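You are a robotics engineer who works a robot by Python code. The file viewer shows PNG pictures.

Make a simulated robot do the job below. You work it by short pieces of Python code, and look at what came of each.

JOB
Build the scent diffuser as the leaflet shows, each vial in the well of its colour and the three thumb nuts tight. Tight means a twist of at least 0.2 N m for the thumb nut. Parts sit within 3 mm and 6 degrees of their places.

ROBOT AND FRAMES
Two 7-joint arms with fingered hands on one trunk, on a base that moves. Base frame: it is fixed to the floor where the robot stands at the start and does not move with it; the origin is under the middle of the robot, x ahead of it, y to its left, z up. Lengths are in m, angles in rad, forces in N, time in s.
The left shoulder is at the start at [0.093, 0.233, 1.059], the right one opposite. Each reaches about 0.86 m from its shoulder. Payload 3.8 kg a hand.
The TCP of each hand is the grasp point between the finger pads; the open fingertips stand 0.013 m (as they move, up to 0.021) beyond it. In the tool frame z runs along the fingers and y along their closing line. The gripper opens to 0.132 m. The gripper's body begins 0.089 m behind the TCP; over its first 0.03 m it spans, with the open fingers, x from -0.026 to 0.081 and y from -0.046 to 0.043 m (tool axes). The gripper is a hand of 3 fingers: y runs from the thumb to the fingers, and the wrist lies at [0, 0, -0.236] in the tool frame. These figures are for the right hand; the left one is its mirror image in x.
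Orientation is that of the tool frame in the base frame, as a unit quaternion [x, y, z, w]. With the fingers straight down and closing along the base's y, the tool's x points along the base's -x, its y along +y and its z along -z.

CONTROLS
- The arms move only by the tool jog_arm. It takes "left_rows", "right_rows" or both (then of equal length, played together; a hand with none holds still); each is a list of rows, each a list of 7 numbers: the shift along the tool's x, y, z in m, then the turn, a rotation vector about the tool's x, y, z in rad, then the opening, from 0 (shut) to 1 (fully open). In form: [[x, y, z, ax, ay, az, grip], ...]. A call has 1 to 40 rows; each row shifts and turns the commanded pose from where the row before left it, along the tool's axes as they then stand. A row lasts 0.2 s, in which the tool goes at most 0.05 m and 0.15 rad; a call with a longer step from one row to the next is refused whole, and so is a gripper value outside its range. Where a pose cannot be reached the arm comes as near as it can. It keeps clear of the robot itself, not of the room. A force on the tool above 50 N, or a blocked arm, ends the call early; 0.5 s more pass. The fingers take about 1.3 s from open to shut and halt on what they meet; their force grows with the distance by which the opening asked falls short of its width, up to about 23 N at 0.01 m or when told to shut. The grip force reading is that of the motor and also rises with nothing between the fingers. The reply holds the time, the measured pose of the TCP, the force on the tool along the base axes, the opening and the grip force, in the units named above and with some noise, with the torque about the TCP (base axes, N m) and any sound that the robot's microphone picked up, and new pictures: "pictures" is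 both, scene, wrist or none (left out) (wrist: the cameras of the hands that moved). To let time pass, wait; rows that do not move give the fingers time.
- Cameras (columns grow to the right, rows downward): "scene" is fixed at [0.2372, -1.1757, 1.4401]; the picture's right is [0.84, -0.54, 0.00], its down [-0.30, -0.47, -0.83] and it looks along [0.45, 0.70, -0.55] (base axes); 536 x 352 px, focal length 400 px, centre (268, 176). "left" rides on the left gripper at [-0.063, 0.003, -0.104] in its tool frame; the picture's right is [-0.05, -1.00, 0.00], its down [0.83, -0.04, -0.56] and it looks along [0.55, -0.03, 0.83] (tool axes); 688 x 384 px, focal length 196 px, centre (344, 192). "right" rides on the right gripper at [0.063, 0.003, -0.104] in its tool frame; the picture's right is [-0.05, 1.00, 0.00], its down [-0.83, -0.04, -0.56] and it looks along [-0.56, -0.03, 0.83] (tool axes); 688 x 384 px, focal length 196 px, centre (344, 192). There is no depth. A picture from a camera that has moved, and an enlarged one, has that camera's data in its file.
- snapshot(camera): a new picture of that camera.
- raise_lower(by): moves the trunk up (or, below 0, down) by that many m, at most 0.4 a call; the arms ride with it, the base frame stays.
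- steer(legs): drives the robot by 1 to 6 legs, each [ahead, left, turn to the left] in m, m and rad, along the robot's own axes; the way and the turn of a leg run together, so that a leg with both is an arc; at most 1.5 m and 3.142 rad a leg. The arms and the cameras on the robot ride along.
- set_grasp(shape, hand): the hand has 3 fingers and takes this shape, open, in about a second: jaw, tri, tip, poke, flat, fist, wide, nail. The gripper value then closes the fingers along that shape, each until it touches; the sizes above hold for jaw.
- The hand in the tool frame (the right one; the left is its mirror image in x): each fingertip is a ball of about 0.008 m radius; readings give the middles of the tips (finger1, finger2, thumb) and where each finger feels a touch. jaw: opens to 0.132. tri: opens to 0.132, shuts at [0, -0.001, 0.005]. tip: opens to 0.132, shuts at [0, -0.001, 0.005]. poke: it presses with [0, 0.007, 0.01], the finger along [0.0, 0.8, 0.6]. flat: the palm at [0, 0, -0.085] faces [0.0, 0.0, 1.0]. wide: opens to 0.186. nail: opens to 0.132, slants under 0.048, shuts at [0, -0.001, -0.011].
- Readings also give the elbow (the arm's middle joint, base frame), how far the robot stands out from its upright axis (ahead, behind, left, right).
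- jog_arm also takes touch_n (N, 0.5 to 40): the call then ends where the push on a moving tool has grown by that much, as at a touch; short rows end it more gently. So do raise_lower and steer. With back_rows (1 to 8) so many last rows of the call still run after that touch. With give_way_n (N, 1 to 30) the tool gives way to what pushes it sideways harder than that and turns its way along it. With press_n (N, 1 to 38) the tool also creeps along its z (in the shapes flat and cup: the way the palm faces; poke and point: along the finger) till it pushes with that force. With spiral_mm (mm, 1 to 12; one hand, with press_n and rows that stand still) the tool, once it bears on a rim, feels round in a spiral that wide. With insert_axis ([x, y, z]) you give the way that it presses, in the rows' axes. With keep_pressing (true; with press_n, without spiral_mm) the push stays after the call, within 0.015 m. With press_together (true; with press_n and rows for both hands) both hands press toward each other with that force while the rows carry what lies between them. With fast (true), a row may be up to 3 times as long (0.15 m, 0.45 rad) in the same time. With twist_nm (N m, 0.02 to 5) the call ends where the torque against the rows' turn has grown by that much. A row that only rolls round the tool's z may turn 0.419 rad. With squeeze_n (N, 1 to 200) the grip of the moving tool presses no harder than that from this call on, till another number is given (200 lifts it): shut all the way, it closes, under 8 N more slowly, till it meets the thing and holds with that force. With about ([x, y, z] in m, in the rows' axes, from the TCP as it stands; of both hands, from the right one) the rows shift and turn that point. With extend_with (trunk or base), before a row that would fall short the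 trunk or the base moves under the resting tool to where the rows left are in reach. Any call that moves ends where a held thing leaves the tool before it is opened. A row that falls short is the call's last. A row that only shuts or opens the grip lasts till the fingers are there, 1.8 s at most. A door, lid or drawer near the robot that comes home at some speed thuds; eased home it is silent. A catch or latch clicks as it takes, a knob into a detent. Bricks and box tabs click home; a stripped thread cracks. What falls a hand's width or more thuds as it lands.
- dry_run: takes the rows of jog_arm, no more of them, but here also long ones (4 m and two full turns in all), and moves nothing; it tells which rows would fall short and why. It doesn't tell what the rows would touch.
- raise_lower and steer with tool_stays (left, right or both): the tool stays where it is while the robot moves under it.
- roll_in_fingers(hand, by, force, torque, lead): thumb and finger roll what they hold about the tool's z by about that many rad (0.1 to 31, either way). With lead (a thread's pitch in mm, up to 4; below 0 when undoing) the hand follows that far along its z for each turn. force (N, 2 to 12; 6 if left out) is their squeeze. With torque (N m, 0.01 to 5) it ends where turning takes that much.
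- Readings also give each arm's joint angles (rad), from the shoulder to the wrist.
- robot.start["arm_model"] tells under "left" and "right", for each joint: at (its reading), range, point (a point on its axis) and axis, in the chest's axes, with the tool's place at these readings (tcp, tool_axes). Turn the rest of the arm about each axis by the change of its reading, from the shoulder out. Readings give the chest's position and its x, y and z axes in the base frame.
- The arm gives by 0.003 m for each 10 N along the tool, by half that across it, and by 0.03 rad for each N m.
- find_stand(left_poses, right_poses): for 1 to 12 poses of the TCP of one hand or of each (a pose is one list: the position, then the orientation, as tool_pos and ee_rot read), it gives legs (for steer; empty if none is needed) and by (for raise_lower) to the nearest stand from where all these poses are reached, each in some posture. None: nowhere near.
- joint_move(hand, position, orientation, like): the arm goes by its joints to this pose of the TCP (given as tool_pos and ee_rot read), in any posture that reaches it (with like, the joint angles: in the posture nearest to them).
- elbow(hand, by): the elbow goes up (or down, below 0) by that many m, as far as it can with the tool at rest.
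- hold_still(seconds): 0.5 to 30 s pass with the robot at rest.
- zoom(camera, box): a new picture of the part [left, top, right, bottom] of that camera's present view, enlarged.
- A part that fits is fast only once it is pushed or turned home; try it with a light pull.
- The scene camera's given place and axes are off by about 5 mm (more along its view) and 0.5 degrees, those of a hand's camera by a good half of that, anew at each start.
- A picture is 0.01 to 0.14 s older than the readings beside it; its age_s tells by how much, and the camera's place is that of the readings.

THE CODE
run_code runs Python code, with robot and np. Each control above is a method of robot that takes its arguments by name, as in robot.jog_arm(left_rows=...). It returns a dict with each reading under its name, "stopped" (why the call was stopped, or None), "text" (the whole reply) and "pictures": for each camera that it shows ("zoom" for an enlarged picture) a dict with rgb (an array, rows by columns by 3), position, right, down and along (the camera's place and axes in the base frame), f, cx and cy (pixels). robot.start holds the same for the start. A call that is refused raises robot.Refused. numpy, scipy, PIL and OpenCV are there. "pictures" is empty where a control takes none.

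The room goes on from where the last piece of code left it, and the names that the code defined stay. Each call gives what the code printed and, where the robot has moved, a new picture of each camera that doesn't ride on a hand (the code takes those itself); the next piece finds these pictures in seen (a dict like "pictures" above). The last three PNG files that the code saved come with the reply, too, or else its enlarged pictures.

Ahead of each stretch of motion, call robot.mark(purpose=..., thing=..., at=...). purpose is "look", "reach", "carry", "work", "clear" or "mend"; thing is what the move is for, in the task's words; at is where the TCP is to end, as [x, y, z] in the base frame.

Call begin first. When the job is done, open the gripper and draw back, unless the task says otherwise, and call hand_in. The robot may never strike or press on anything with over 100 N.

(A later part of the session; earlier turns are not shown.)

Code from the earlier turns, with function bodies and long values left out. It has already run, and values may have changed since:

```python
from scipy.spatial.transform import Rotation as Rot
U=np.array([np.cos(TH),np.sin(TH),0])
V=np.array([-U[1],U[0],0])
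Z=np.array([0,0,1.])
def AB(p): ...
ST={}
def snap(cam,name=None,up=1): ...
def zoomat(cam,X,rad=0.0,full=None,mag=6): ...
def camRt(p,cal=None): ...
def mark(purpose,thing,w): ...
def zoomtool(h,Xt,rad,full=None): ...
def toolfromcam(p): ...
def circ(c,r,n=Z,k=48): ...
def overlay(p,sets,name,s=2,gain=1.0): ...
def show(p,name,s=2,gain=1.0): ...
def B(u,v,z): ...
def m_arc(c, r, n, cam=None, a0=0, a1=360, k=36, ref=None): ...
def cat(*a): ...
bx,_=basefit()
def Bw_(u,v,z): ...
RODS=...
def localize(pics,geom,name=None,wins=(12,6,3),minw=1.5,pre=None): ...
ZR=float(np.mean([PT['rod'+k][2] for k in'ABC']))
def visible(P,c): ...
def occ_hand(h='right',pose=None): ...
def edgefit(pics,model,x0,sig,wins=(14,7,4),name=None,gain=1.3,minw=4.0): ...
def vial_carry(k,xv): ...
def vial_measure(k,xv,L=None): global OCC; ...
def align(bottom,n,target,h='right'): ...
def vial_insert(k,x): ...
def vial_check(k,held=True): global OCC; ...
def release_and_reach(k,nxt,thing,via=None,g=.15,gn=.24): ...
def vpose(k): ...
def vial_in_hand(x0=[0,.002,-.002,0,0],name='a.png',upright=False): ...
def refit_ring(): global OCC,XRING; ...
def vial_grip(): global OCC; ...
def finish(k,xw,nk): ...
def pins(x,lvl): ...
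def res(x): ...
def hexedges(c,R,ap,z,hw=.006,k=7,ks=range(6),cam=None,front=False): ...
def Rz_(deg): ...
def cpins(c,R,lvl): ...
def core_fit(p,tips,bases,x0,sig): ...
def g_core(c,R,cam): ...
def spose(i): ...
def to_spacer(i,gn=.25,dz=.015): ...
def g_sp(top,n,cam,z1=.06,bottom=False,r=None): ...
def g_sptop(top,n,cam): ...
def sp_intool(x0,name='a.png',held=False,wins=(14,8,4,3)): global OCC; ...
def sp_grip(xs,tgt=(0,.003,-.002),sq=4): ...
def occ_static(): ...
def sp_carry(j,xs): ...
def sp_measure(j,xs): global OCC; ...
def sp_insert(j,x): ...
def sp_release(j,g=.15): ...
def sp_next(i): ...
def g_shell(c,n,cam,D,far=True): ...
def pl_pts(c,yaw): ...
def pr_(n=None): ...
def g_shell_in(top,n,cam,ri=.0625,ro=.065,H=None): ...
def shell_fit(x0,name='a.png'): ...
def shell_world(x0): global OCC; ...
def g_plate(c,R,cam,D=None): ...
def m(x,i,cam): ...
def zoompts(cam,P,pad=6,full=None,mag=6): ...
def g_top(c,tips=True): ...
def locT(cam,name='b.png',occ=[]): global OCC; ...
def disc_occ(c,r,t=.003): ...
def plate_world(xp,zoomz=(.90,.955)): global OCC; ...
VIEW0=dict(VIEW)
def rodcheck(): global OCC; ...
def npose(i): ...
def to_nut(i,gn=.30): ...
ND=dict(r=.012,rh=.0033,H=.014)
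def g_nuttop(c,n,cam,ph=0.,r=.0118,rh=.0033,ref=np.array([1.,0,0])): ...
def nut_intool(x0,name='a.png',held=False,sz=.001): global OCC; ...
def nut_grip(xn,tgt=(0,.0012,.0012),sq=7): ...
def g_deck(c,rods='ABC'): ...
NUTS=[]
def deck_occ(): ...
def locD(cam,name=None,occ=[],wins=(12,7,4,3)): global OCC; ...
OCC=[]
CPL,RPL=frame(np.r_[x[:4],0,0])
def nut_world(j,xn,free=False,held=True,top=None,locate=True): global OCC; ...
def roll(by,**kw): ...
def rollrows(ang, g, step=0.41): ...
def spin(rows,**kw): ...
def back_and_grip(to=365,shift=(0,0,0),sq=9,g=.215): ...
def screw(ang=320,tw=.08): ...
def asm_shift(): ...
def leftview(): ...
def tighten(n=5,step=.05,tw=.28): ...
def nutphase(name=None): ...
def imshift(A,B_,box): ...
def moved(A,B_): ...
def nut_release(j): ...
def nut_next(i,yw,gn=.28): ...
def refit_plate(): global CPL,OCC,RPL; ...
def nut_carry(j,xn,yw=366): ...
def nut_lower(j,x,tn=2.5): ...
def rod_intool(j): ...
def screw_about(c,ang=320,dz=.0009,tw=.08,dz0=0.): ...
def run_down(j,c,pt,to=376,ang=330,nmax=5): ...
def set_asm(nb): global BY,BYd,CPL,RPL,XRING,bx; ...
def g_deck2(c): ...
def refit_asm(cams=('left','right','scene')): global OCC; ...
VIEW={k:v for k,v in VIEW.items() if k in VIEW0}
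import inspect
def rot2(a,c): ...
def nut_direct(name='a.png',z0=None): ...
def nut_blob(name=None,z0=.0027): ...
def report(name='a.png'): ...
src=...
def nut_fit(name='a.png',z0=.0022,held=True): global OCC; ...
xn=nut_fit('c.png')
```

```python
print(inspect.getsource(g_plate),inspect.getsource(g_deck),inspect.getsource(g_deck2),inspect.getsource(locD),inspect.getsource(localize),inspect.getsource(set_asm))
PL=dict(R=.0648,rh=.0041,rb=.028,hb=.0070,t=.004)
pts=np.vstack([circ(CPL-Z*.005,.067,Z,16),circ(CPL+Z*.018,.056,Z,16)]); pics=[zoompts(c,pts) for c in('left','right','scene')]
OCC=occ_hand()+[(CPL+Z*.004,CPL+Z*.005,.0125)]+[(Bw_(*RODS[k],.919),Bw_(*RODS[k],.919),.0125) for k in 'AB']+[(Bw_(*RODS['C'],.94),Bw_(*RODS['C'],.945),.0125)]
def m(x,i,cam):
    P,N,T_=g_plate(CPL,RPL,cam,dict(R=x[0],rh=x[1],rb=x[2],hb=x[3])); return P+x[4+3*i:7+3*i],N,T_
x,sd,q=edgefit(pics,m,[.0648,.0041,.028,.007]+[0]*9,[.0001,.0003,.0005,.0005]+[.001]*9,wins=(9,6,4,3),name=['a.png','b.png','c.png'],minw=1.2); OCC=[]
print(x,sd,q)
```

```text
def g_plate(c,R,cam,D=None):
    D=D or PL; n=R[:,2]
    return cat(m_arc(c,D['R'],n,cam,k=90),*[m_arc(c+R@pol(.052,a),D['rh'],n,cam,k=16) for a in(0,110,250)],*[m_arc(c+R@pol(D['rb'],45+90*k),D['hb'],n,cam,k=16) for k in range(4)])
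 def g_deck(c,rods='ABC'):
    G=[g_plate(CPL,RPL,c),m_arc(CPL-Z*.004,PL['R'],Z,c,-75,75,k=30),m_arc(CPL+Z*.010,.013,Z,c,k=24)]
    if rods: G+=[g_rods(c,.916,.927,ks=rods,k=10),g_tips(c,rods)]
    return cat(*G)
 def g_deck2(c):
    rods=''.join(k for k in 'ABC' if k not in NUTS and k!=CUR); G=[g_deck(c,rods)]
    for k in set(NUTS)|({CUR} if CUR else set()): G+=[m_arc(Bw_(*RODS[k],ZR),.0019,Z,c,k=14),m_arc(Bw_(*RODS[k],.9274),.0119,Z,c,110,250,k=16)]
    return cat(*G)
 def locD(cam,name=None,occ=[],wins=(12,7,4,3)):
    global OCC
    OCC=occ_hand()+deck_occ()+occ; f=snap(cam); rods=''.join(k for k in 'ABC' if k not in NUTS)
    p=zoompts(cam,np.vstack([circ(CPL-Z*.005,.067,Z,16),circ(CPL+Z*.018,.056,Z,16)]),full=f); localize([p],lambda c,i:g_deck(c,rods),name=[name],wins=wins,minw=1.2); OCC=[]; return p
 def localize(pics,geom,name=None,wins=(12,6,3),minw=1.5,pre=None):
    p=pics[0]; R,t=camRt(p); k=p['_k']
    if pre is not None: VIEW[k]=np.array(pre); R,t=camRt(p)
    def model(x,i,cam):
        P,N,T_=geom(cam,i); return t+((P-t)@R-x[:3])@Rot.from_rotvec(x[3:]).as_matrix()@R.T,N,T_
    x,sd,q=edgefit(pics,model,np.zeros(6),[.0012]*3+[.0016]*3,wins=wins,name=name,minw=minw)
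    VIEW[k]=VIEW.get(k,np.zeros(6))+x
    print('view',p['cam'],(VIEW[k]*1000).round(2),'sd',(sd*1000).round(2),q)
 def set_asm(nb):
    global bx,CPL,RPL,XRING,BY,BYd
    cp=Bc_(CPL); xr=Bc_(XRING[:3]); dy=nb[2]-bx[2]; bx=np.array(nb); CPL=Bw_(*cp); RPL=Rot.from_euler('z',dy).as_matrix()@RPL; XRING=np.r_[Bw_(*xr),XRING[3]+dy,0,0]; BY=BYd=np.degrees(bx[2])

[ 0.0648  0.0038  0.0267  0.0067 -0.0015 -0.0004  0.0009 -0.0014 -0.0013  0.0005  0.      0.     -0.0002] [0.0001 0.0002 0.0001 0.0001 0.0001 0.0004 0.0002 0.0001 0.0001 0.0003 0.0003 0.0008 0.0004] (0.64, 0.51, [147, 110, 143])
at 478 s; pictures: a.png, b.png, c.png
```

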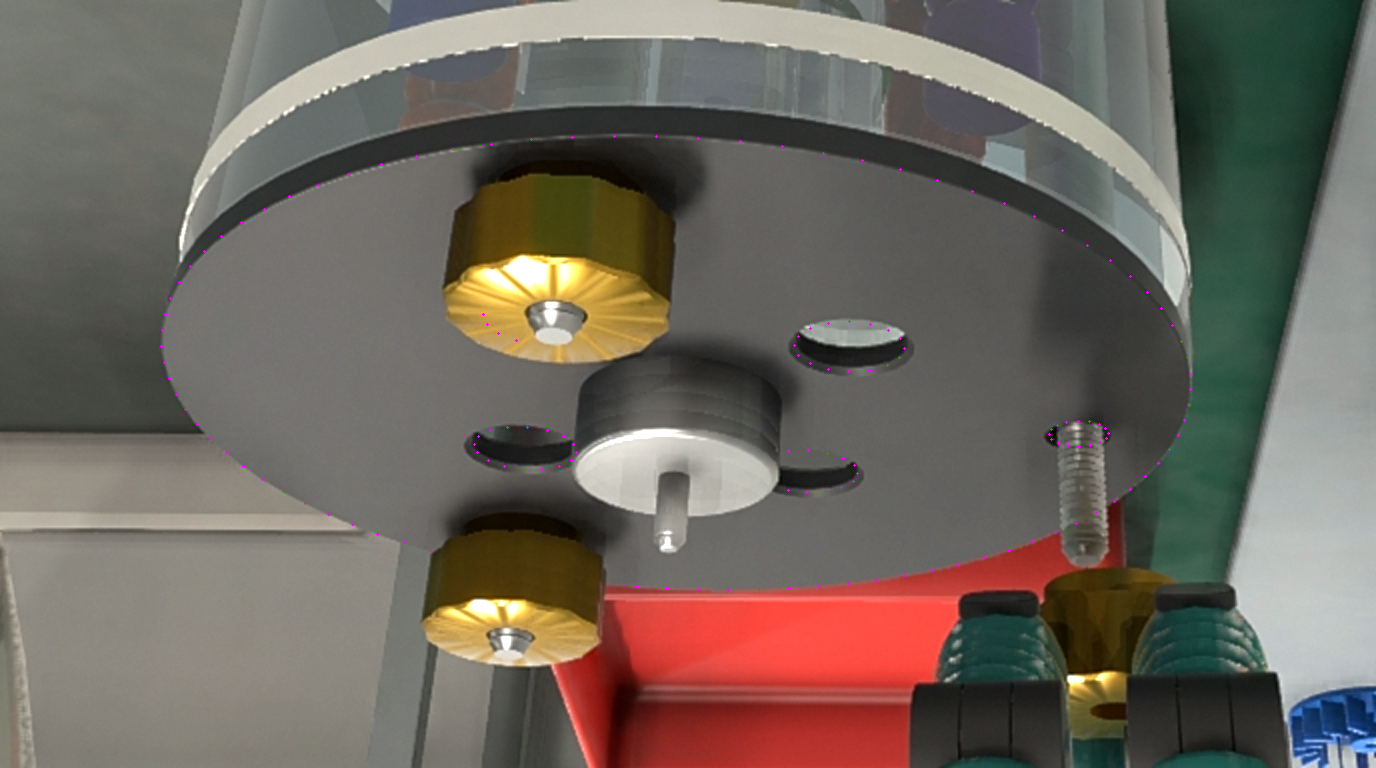

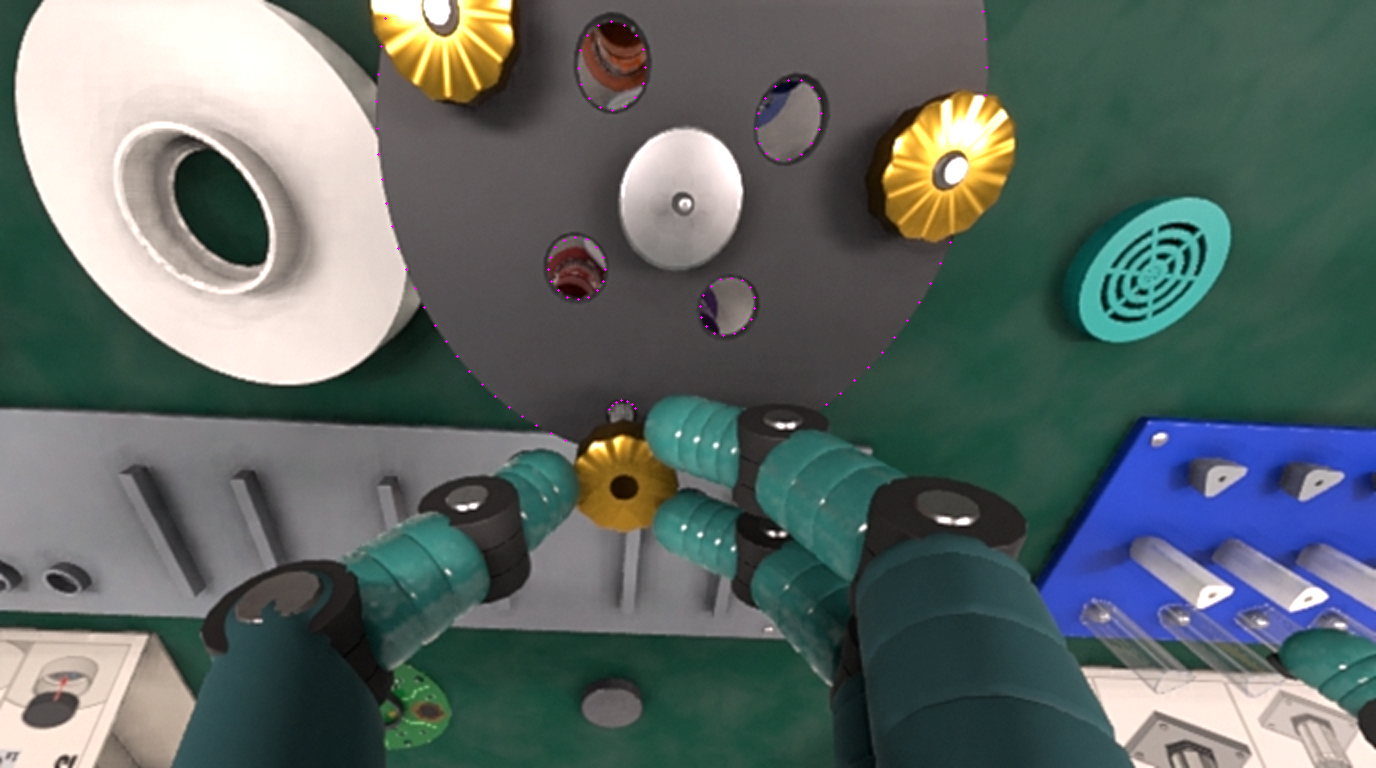

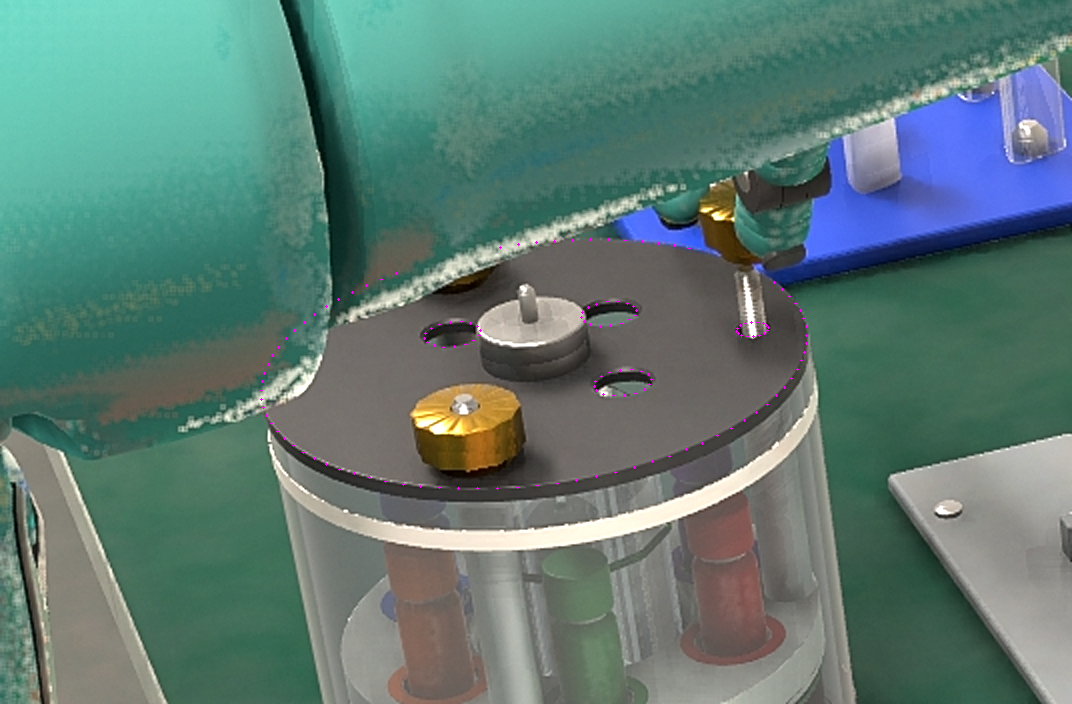

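```python
OCC=occ_hand()+[(CPL+Z*.004,CPL+Z*.005,.0125)]+[(Bw_(*RODS[k],.919),Bw_(*RODS[k],.919),.0125) for k in 'AB']+[(Bw_(*RODS['C'],.94),Bw_(*RODS['C'],.945),.0125)]
x,sd,q=edgefit(pics,m,[.0648,.0044,.027,.0074]+list(x[4:]),[.0001,.0002,.0002,.0002]+[.0005]*9,wins=(3,2,2),minw=1.2); OCC=[]
print(x[:4],q); PL.update(rh=x[1],rb=x[2],hb=x[3])
xw,xh=nut_world('C',xn)
pt,Rt=toolfromcam(locD('right',None,[(xw[:3]-Z*.005,xw[:3]-Z*.007,.014)])); t2=pt+Rt@xn[:3]; print(AB(t2-Bw_(*RODS['C'],ZR)))
```

```text
[0.0648 0.0043 0.0272 0.0075] (0.67, 0.29, [148, 110, 141])
view left [ 1.31 -1.08 -0.27  0.55  0.49 -0.87] sd [0.44 0.28 0.34 1.03 1.28 1.22] (0.72, 0.44, [213])
view right [ 1.2   0.66  1.29 -0.29  0.31  0.3 ] sd [0.27 0.27 0.27 1.56 1.54 1.56] (0.44, 0.68, [146])
top - rod tip [0.0019 0.0002 0.0202] foot [0.0019 0.0002 0.0062] tilt [-0.03  0.01] [0.014  0.0085] [ 0.07  0.04  0.1  10.12 11.37  0.09  0.1 ] (0.49, 0.58, [60, 43]) in hand [0.0002 0.0016 0.0031]
view right [ 1.19  0.73  1.35 -0.25  0.39  0.36] sd [0.26 0.27 0.26 1.56 1.54 1.54] (0.47, 0.63, [144])
[0.0016 0.0002 0.0209]
at 478 s; pictures: a.png, b.png
```

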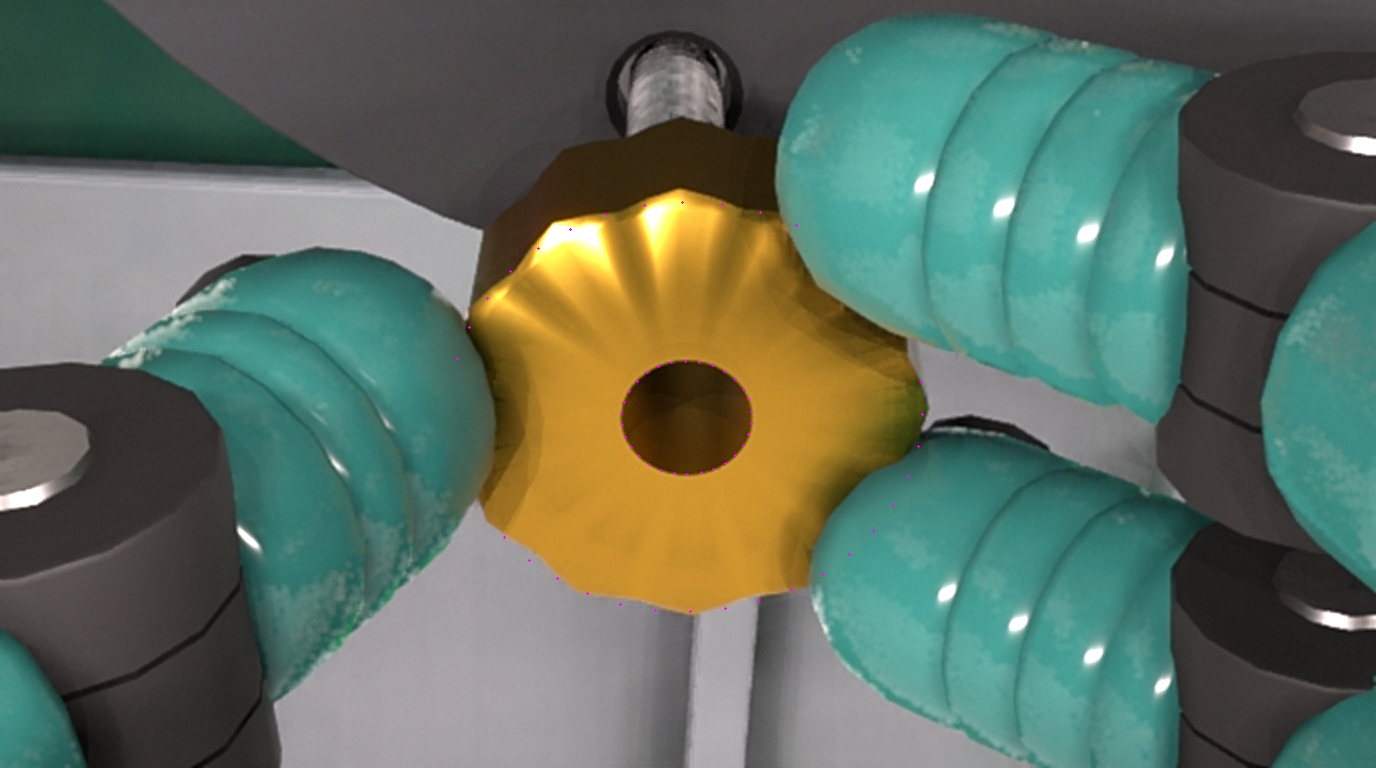

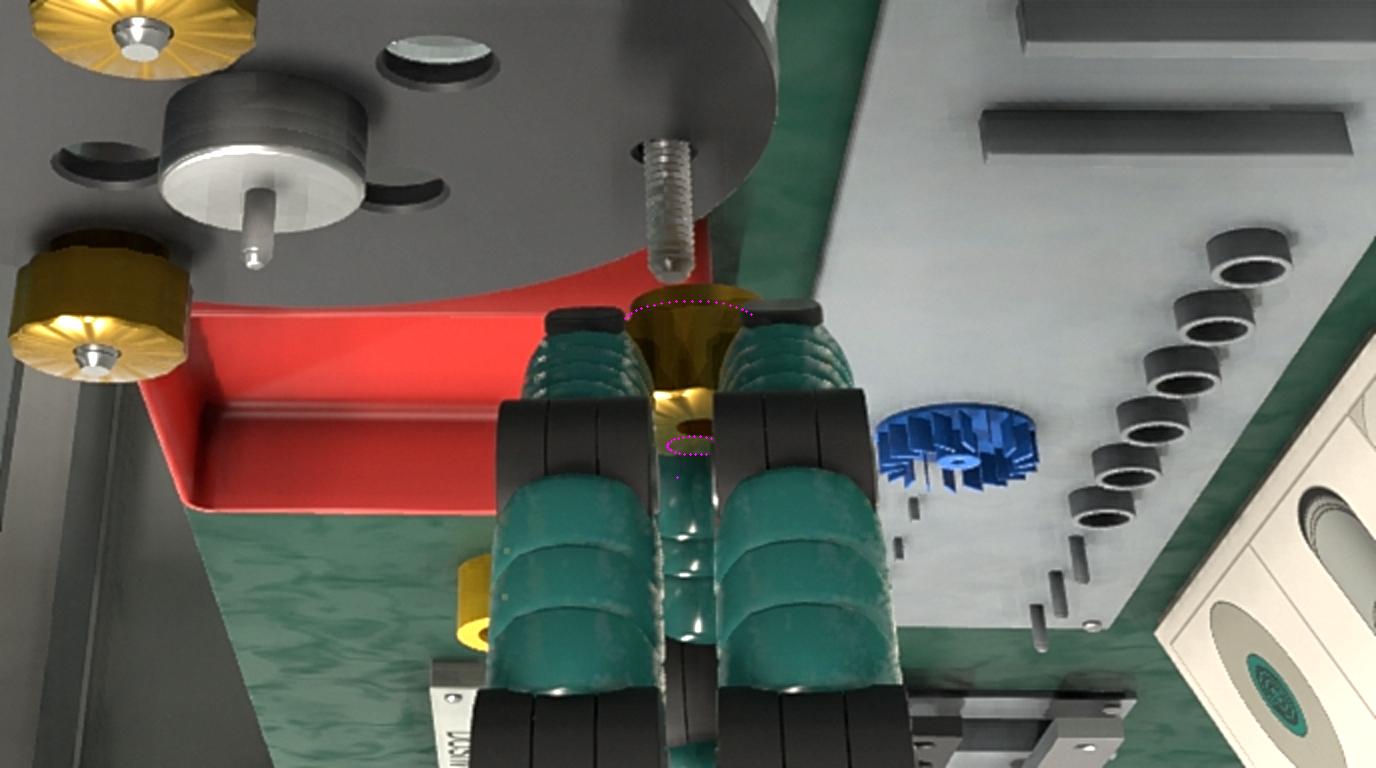

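```python
VIEW={k:v for k,v in VIEW.items() if k in VIEW0}
CUR=None
me=[(Bw_(*RODS['C'],.94)+U*.003,Bw_(*RODS['C'],.944)+U*.003,.013)]
def locD2(cam,name=None,occ=[],starts=((0,0,0),)):
    # localize a view on the deck, nuts and rod tips included, best of several starts
    global OCC
    OCC=occ_hand()+[(CPL+Z*.004,CPL+Z*.005,.0125)]+[(Bw_(*RODS[k],.919),Bw_(*RODS[k],.919),.0105) for k in NUTS]+occ
    p=zoompts(cam,np.vstack([circ(CPL-Z*.005,.067,Z,16),circ(CPL+Z*.018,.056,Z,16)])); k=p['_k']; VIEW.pop(k,None); R,t=camRt(p); G=g_deck2(t); best=None
    def model(x,i,c): return t+((G[0]-t)@R-x[:3])@Rot.from_rotvec(x[3:]).as_matrix()@R.T,G[1],G[2]
    for s in starts:
        o=edgefit([p],model,np.r_[s,0,0,0],[.0015]*3+[.003]*3,wins=(9,6,4,3,2),minw=1.2)
        if best is None or o[2][0]>best[2][0]: best=o
    x,sd,q=edgefit([p],model,best[0],[.001]*3+[.002]*3,wins=(3,2),name=[name],minw=1.2); VIEW[k]=x; OCC=[]
    print('view',cam,(x*1000).round(2),(sd*1000).round(2),q); return p
S5=[(0,0,0),(.0012,0,0),(-.0012,0,0),(0,.0012,0),(0,-.0012,0),(0,0,.002),(0,0,-.002)]
pl=locD2('left','a.png',me,S5); prr=locD2('right','b.png',me,S5)
pt,Rt=toolfromcam(prr); print(AB(pt+Rt@xn[:3]-Bw_(*RODS['C'],ZR)))
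```

```text
Traceback (most recent call last):
  File "code204", line 16, in <module>
    pl=locD2('left','a.png',me,S5); prr=locD2('right','b.png',me,S5)
  File "code204", line 8, in locD2
    p=zoompts(cam,np.vstack([circ(CPL-Z*.005,.067,Z,16),circ(CPL+Z*.018,.056,Z,16)])); k=p['_k']; VIEW.pop(k,None); R,t=camRt(p); G=g_deck2(t); best=None
                                                                                         ~^^^^^^
KeyError: '_k'
at 478 s; pictures: 1456_zoom.png
```

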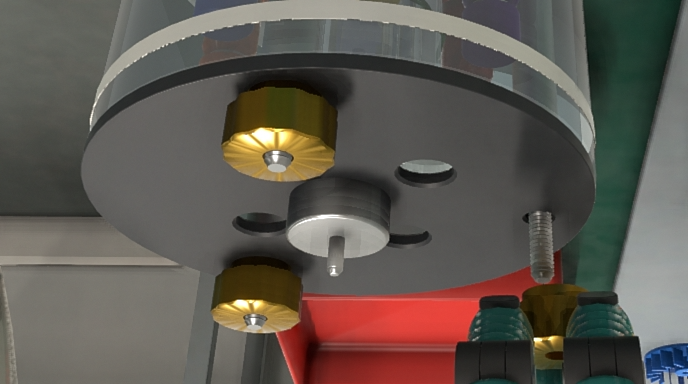

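```python
exec(inspect.getsource(locD2).replace("k=p['_k']; VIEW.pop(k,None)","camRt(p); k=p['_k']; VIEW.pop(k,None)"))
pl=locD2('left','a.png',me,S5); prr=locD2('right','b.png',me,S5)
pt,Rt=toolfromcam(prr); print(AB(pt+Rt@xn[:3]-Bw_(*RODS['C'],ZR)))
```

```text
view left [-0.12 -0.98 -0.41  1.21  4.22 -4.02] [0.42 0.24 0.31 0.89 1.25 1.17] (0.82, 0.29, [281])
view right [ 1.13  0.55  1.19 -1.06  1.9  -1.09] [0.29 0.26 0.21 1.85 1.72 1.69] (0.57, 0.45, [203])
[0.0014 0.0003 0.021 ]
at 478 s; pictures: a.png, b.png
```

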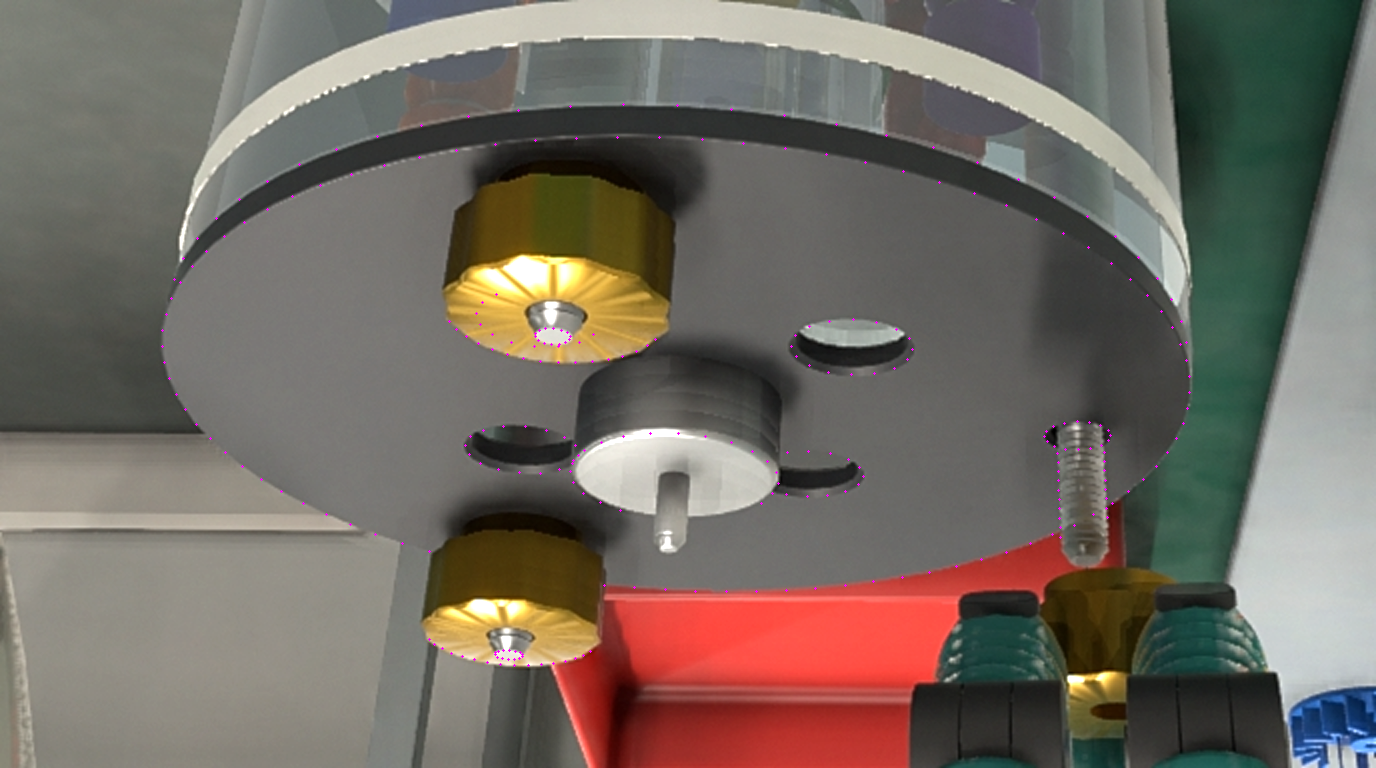

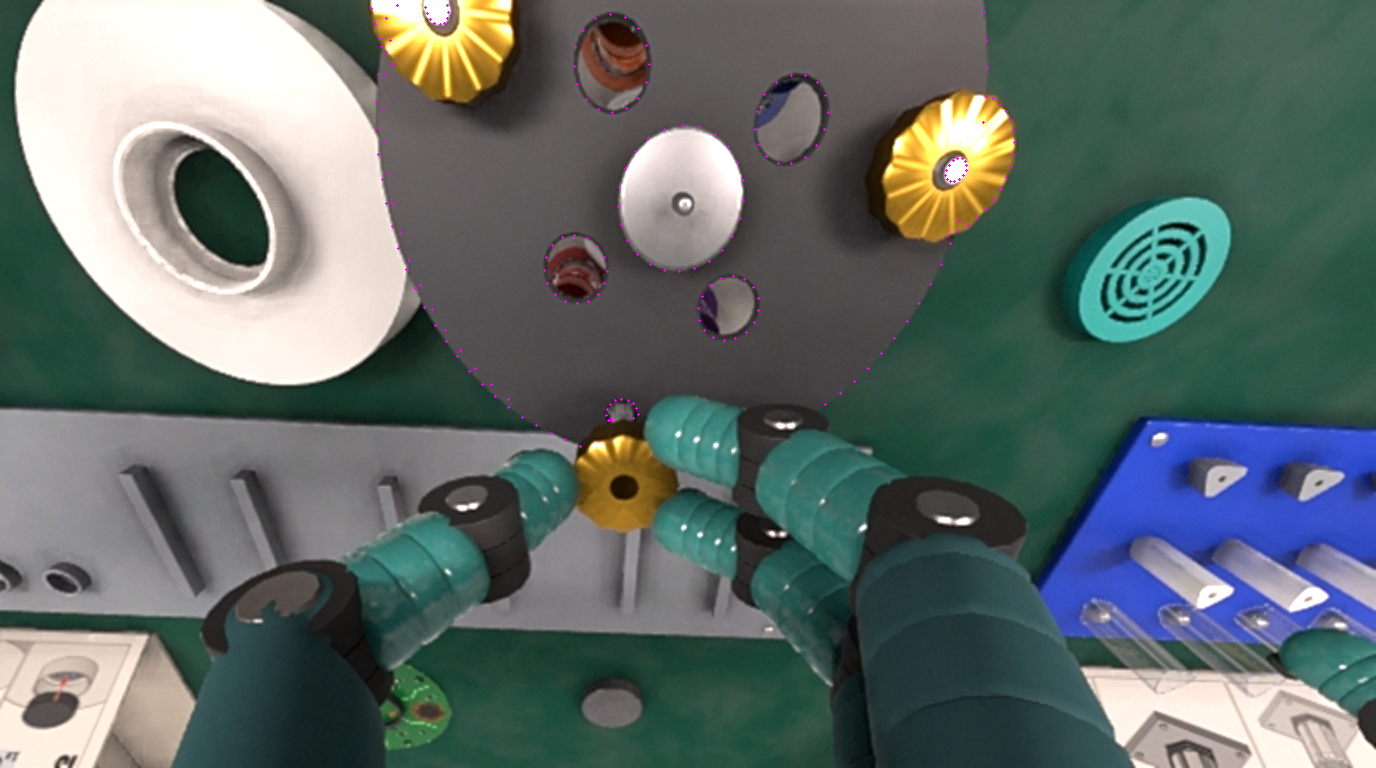

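```python
CUR='C'
def nut_two(j,top,wins=(7,5,3)):
    global OCC
    pt,Rt=toolfromcam(snap('right')); pics=[zoomat('right',top,.02),zoomat('left',top-Z*.008,.01)]; OCC=occ_hand(pose=(pt,Rt))
    def m(x,i,cam):
        G=[m_arc(x[:3],ND['rh'],Z,cam,k=30)]
        if i==1: G+=[m_arc(x[:3]-Z*x[3],x[4],Z,cam,-50,50,k=24)]
        return cat(*G)
    x,sd,q=edgefit(pics,m,[*top,ND['H'],ND['rc']],[.001,.001,.0015,.0004,.0003],wins=wins,name=['a.png','b.png'],minw=1.5); OCC=[]
    print('top - rod tip',AB(x[:3]-Bw_(*RODS[j],ZR)),x[3:],(sd*1000).round(2),q,'in hand',(x[:3]-pt)@Rt); return x,(x[:3]-pt)@Rt
x2,xh=nut_two('C',Bw_(*RODS['C'],ZR)+U*.003+V*.0003+Z*.0186)
```

```text
top - rod tip [0.0031 0.0004 0.0181] [0.014  0.0085] [0.08 0.07 0.09 0.17 0.28] (0.81, 0.25, [30, 44]) in hand [-0.001   0.0016  0.0053]
at 478 s; pictures: a.png, b.png
```

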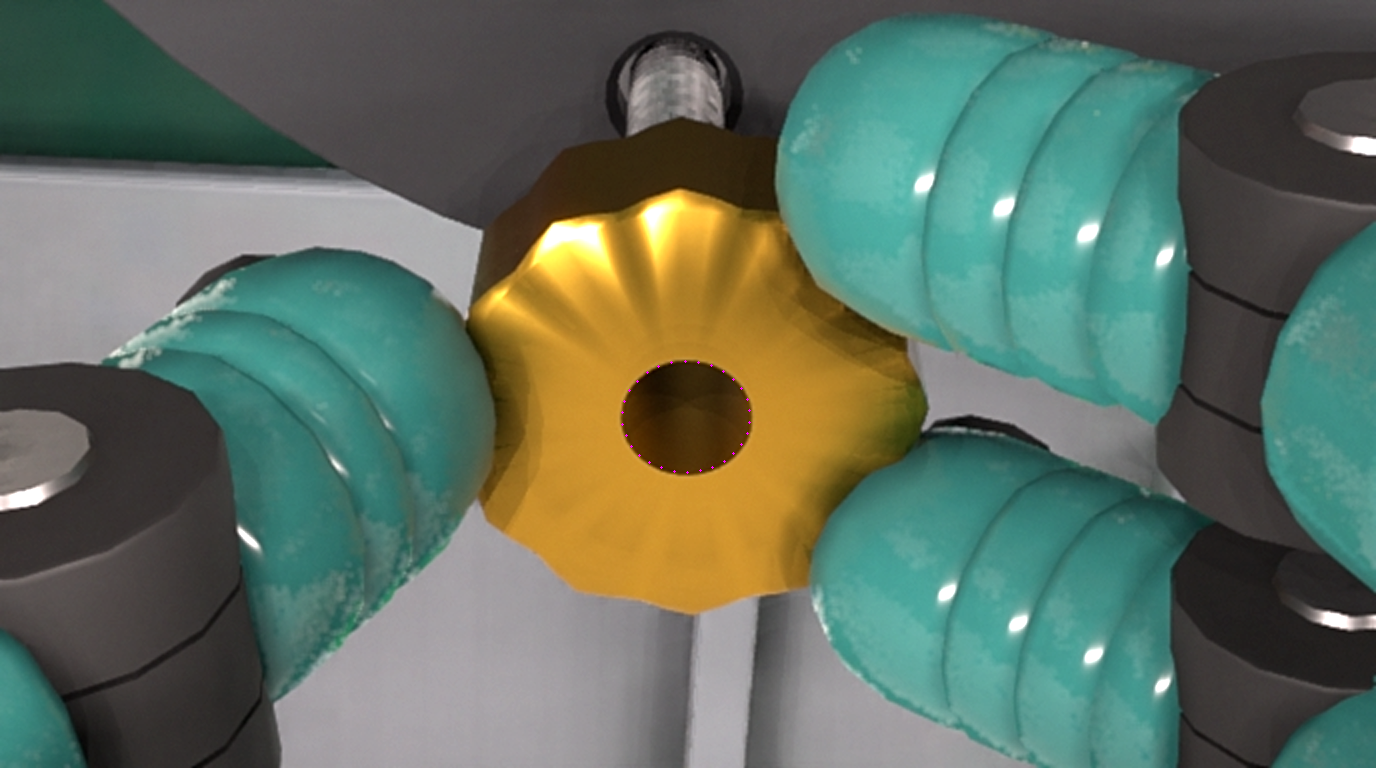

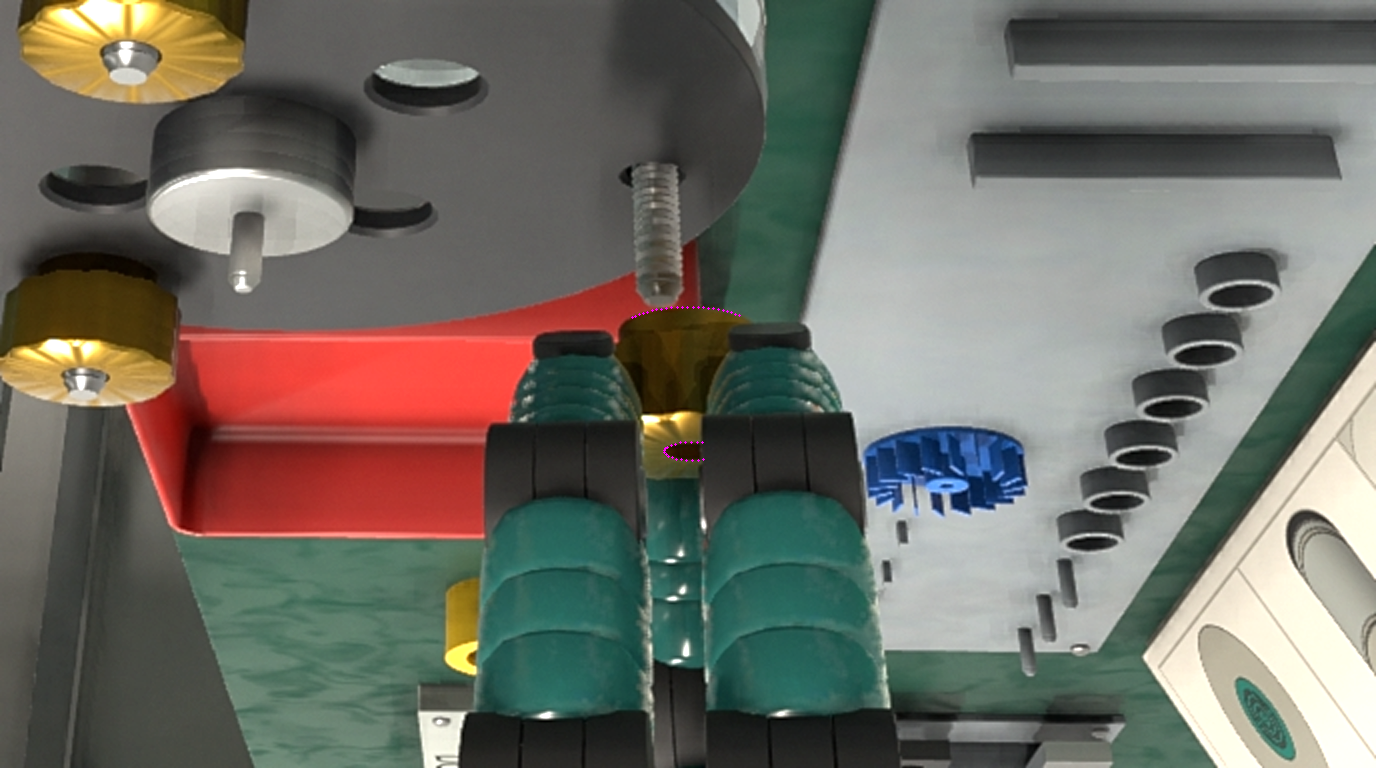

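```python
xw=np.r_[x2[:3],0,0,.014,.0085]
r,zb=nut_lower('C',xw); print(r['stopped'])
c,pt=rod_intool('C'); cb=nut_blob('a.png',z0=.005); show(zoomat('left',Bw_(*RODS['C'],.925),.01),'b.png',gain=1.5)
```

```text
right at [  0.5964  -0.1198   0.937  365.5416   0.0005   0.1146] F [ 1.7  0.5 -0.7] T [-0.01, 0.01, -0.01] gap 0.0162 gf 6.5 q [1.78, 0.347, -1.22, 1.681, -1.609, 1.634, -2.932]
t 479.9 ['right_touch: [[0.0062, 0.0102, 0.0053], [-0.0083, 0.0104, 0.0047], [0.0005, -0.0105, 0.0046]]', "stopped in row 9 (right hand): the force on the tool changed by as much as was asked; the commanded pose now lies on the row's line, as far along as the tool got"]
foot at 0.9176
stopped in row 9 (right hand): the force on the tool changed by as much as was asked; the commanded pose now lies on the row's line, as far along as the tool got
view right [ 1.25  0.9  -0.07 -0.08  0.39  0.  ] sd [0.25 0.26 0.24 1.56 1.54 1.57] (0.48, 0.62, [133])
rod tip in tool [-0.0008  0.0021  0.0068] tcp z 0.9369
nut in hand [-0.0008  0.0016  0.005 ] 123
at 480 s; pictures: scene, a.png, b.png
```

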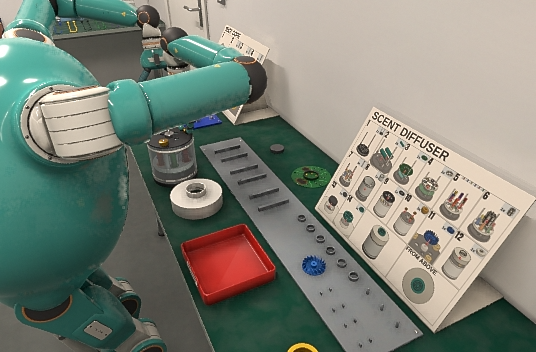

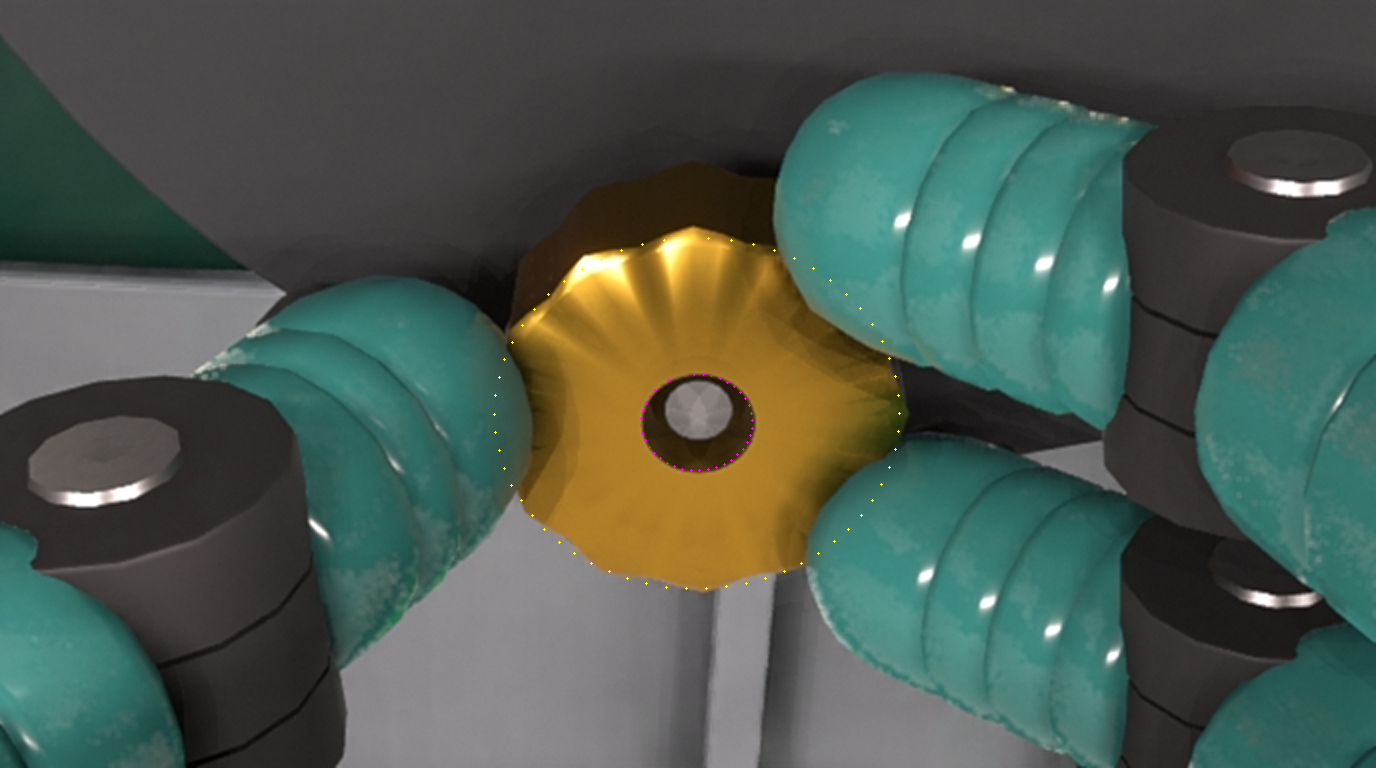

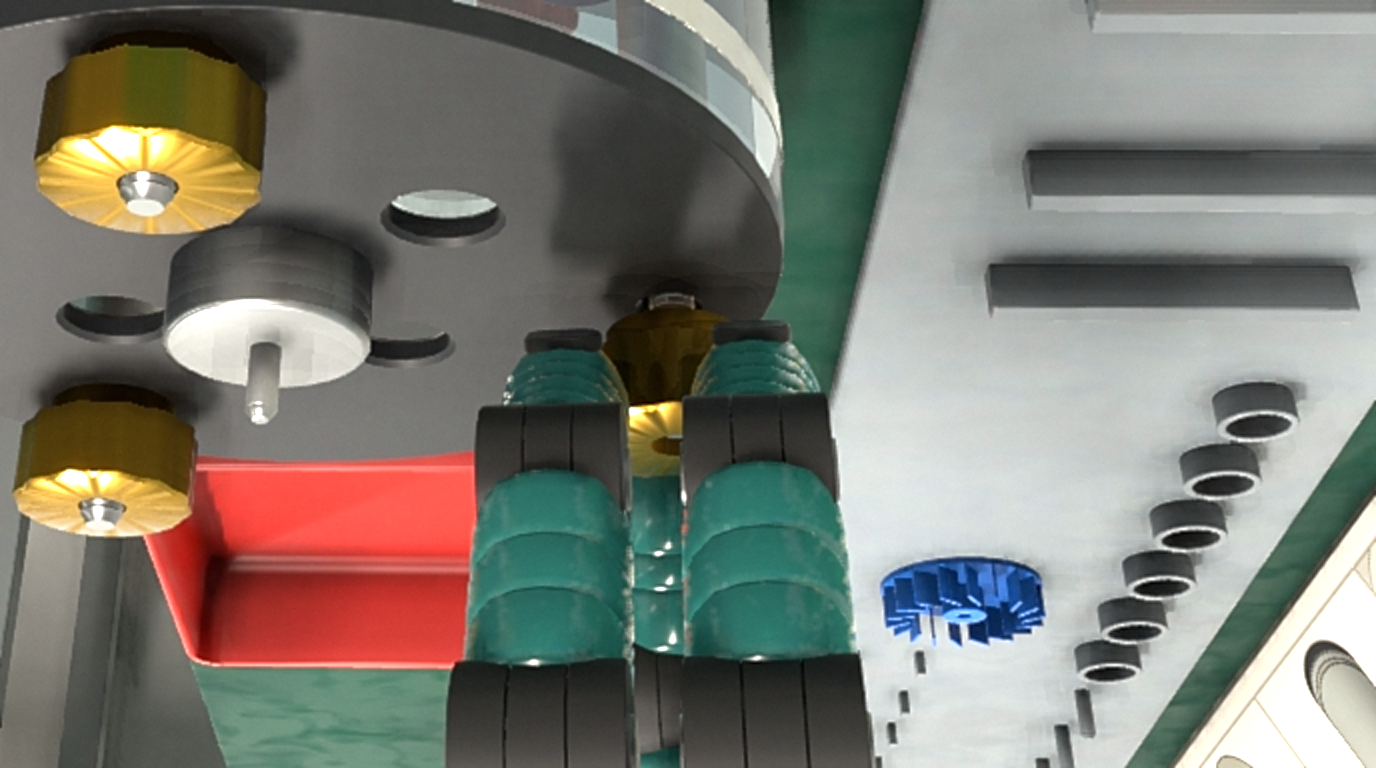

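```python
mark('work','thumb nut',B(*RODS['C'],.930))
r=screw_about([-.0008,.0018],ang=330,dz0=.0004); print(r['stopped'])
c,pt=rod_intool('C'); cb=nut_blob('a.png',z0=.005); show(zoomat('left',Bw_(*RODS['C'],.925),.01),'b.png',gain=1.5)
```

```text
right at [ 0.5977 -0.1218  0.9361 35.7964  0.      0.    ] F [ 0.7  1.3 -1.2] T [0.02, -0.01, 0.04] gap 0.0158 gf 8.9 q [1.71, 0.319, -1.143, 1.679, -1.677, 1.716, 2.815]
t 484.0 ['right_touch: [[0.007, 0.0098, 0.0046], [-0.0084, 0.011, 0.0039], [0.001, -0.0105, 0.005]]']
None
view right [ 0.32  1.07 -0.7  -0.21  0.37  0.05] sd [0.23 0.25 0.22 1.56 1.53 1.55] (0.54, 0.57, [131])
rod tip in tool [-0.0011  0.0018  0.0058] tcp z 0.9359
nut in hand [-0.001   0.0018  0.005 ] 118
at 484 s; pictures: scene, a.png, b.png
```

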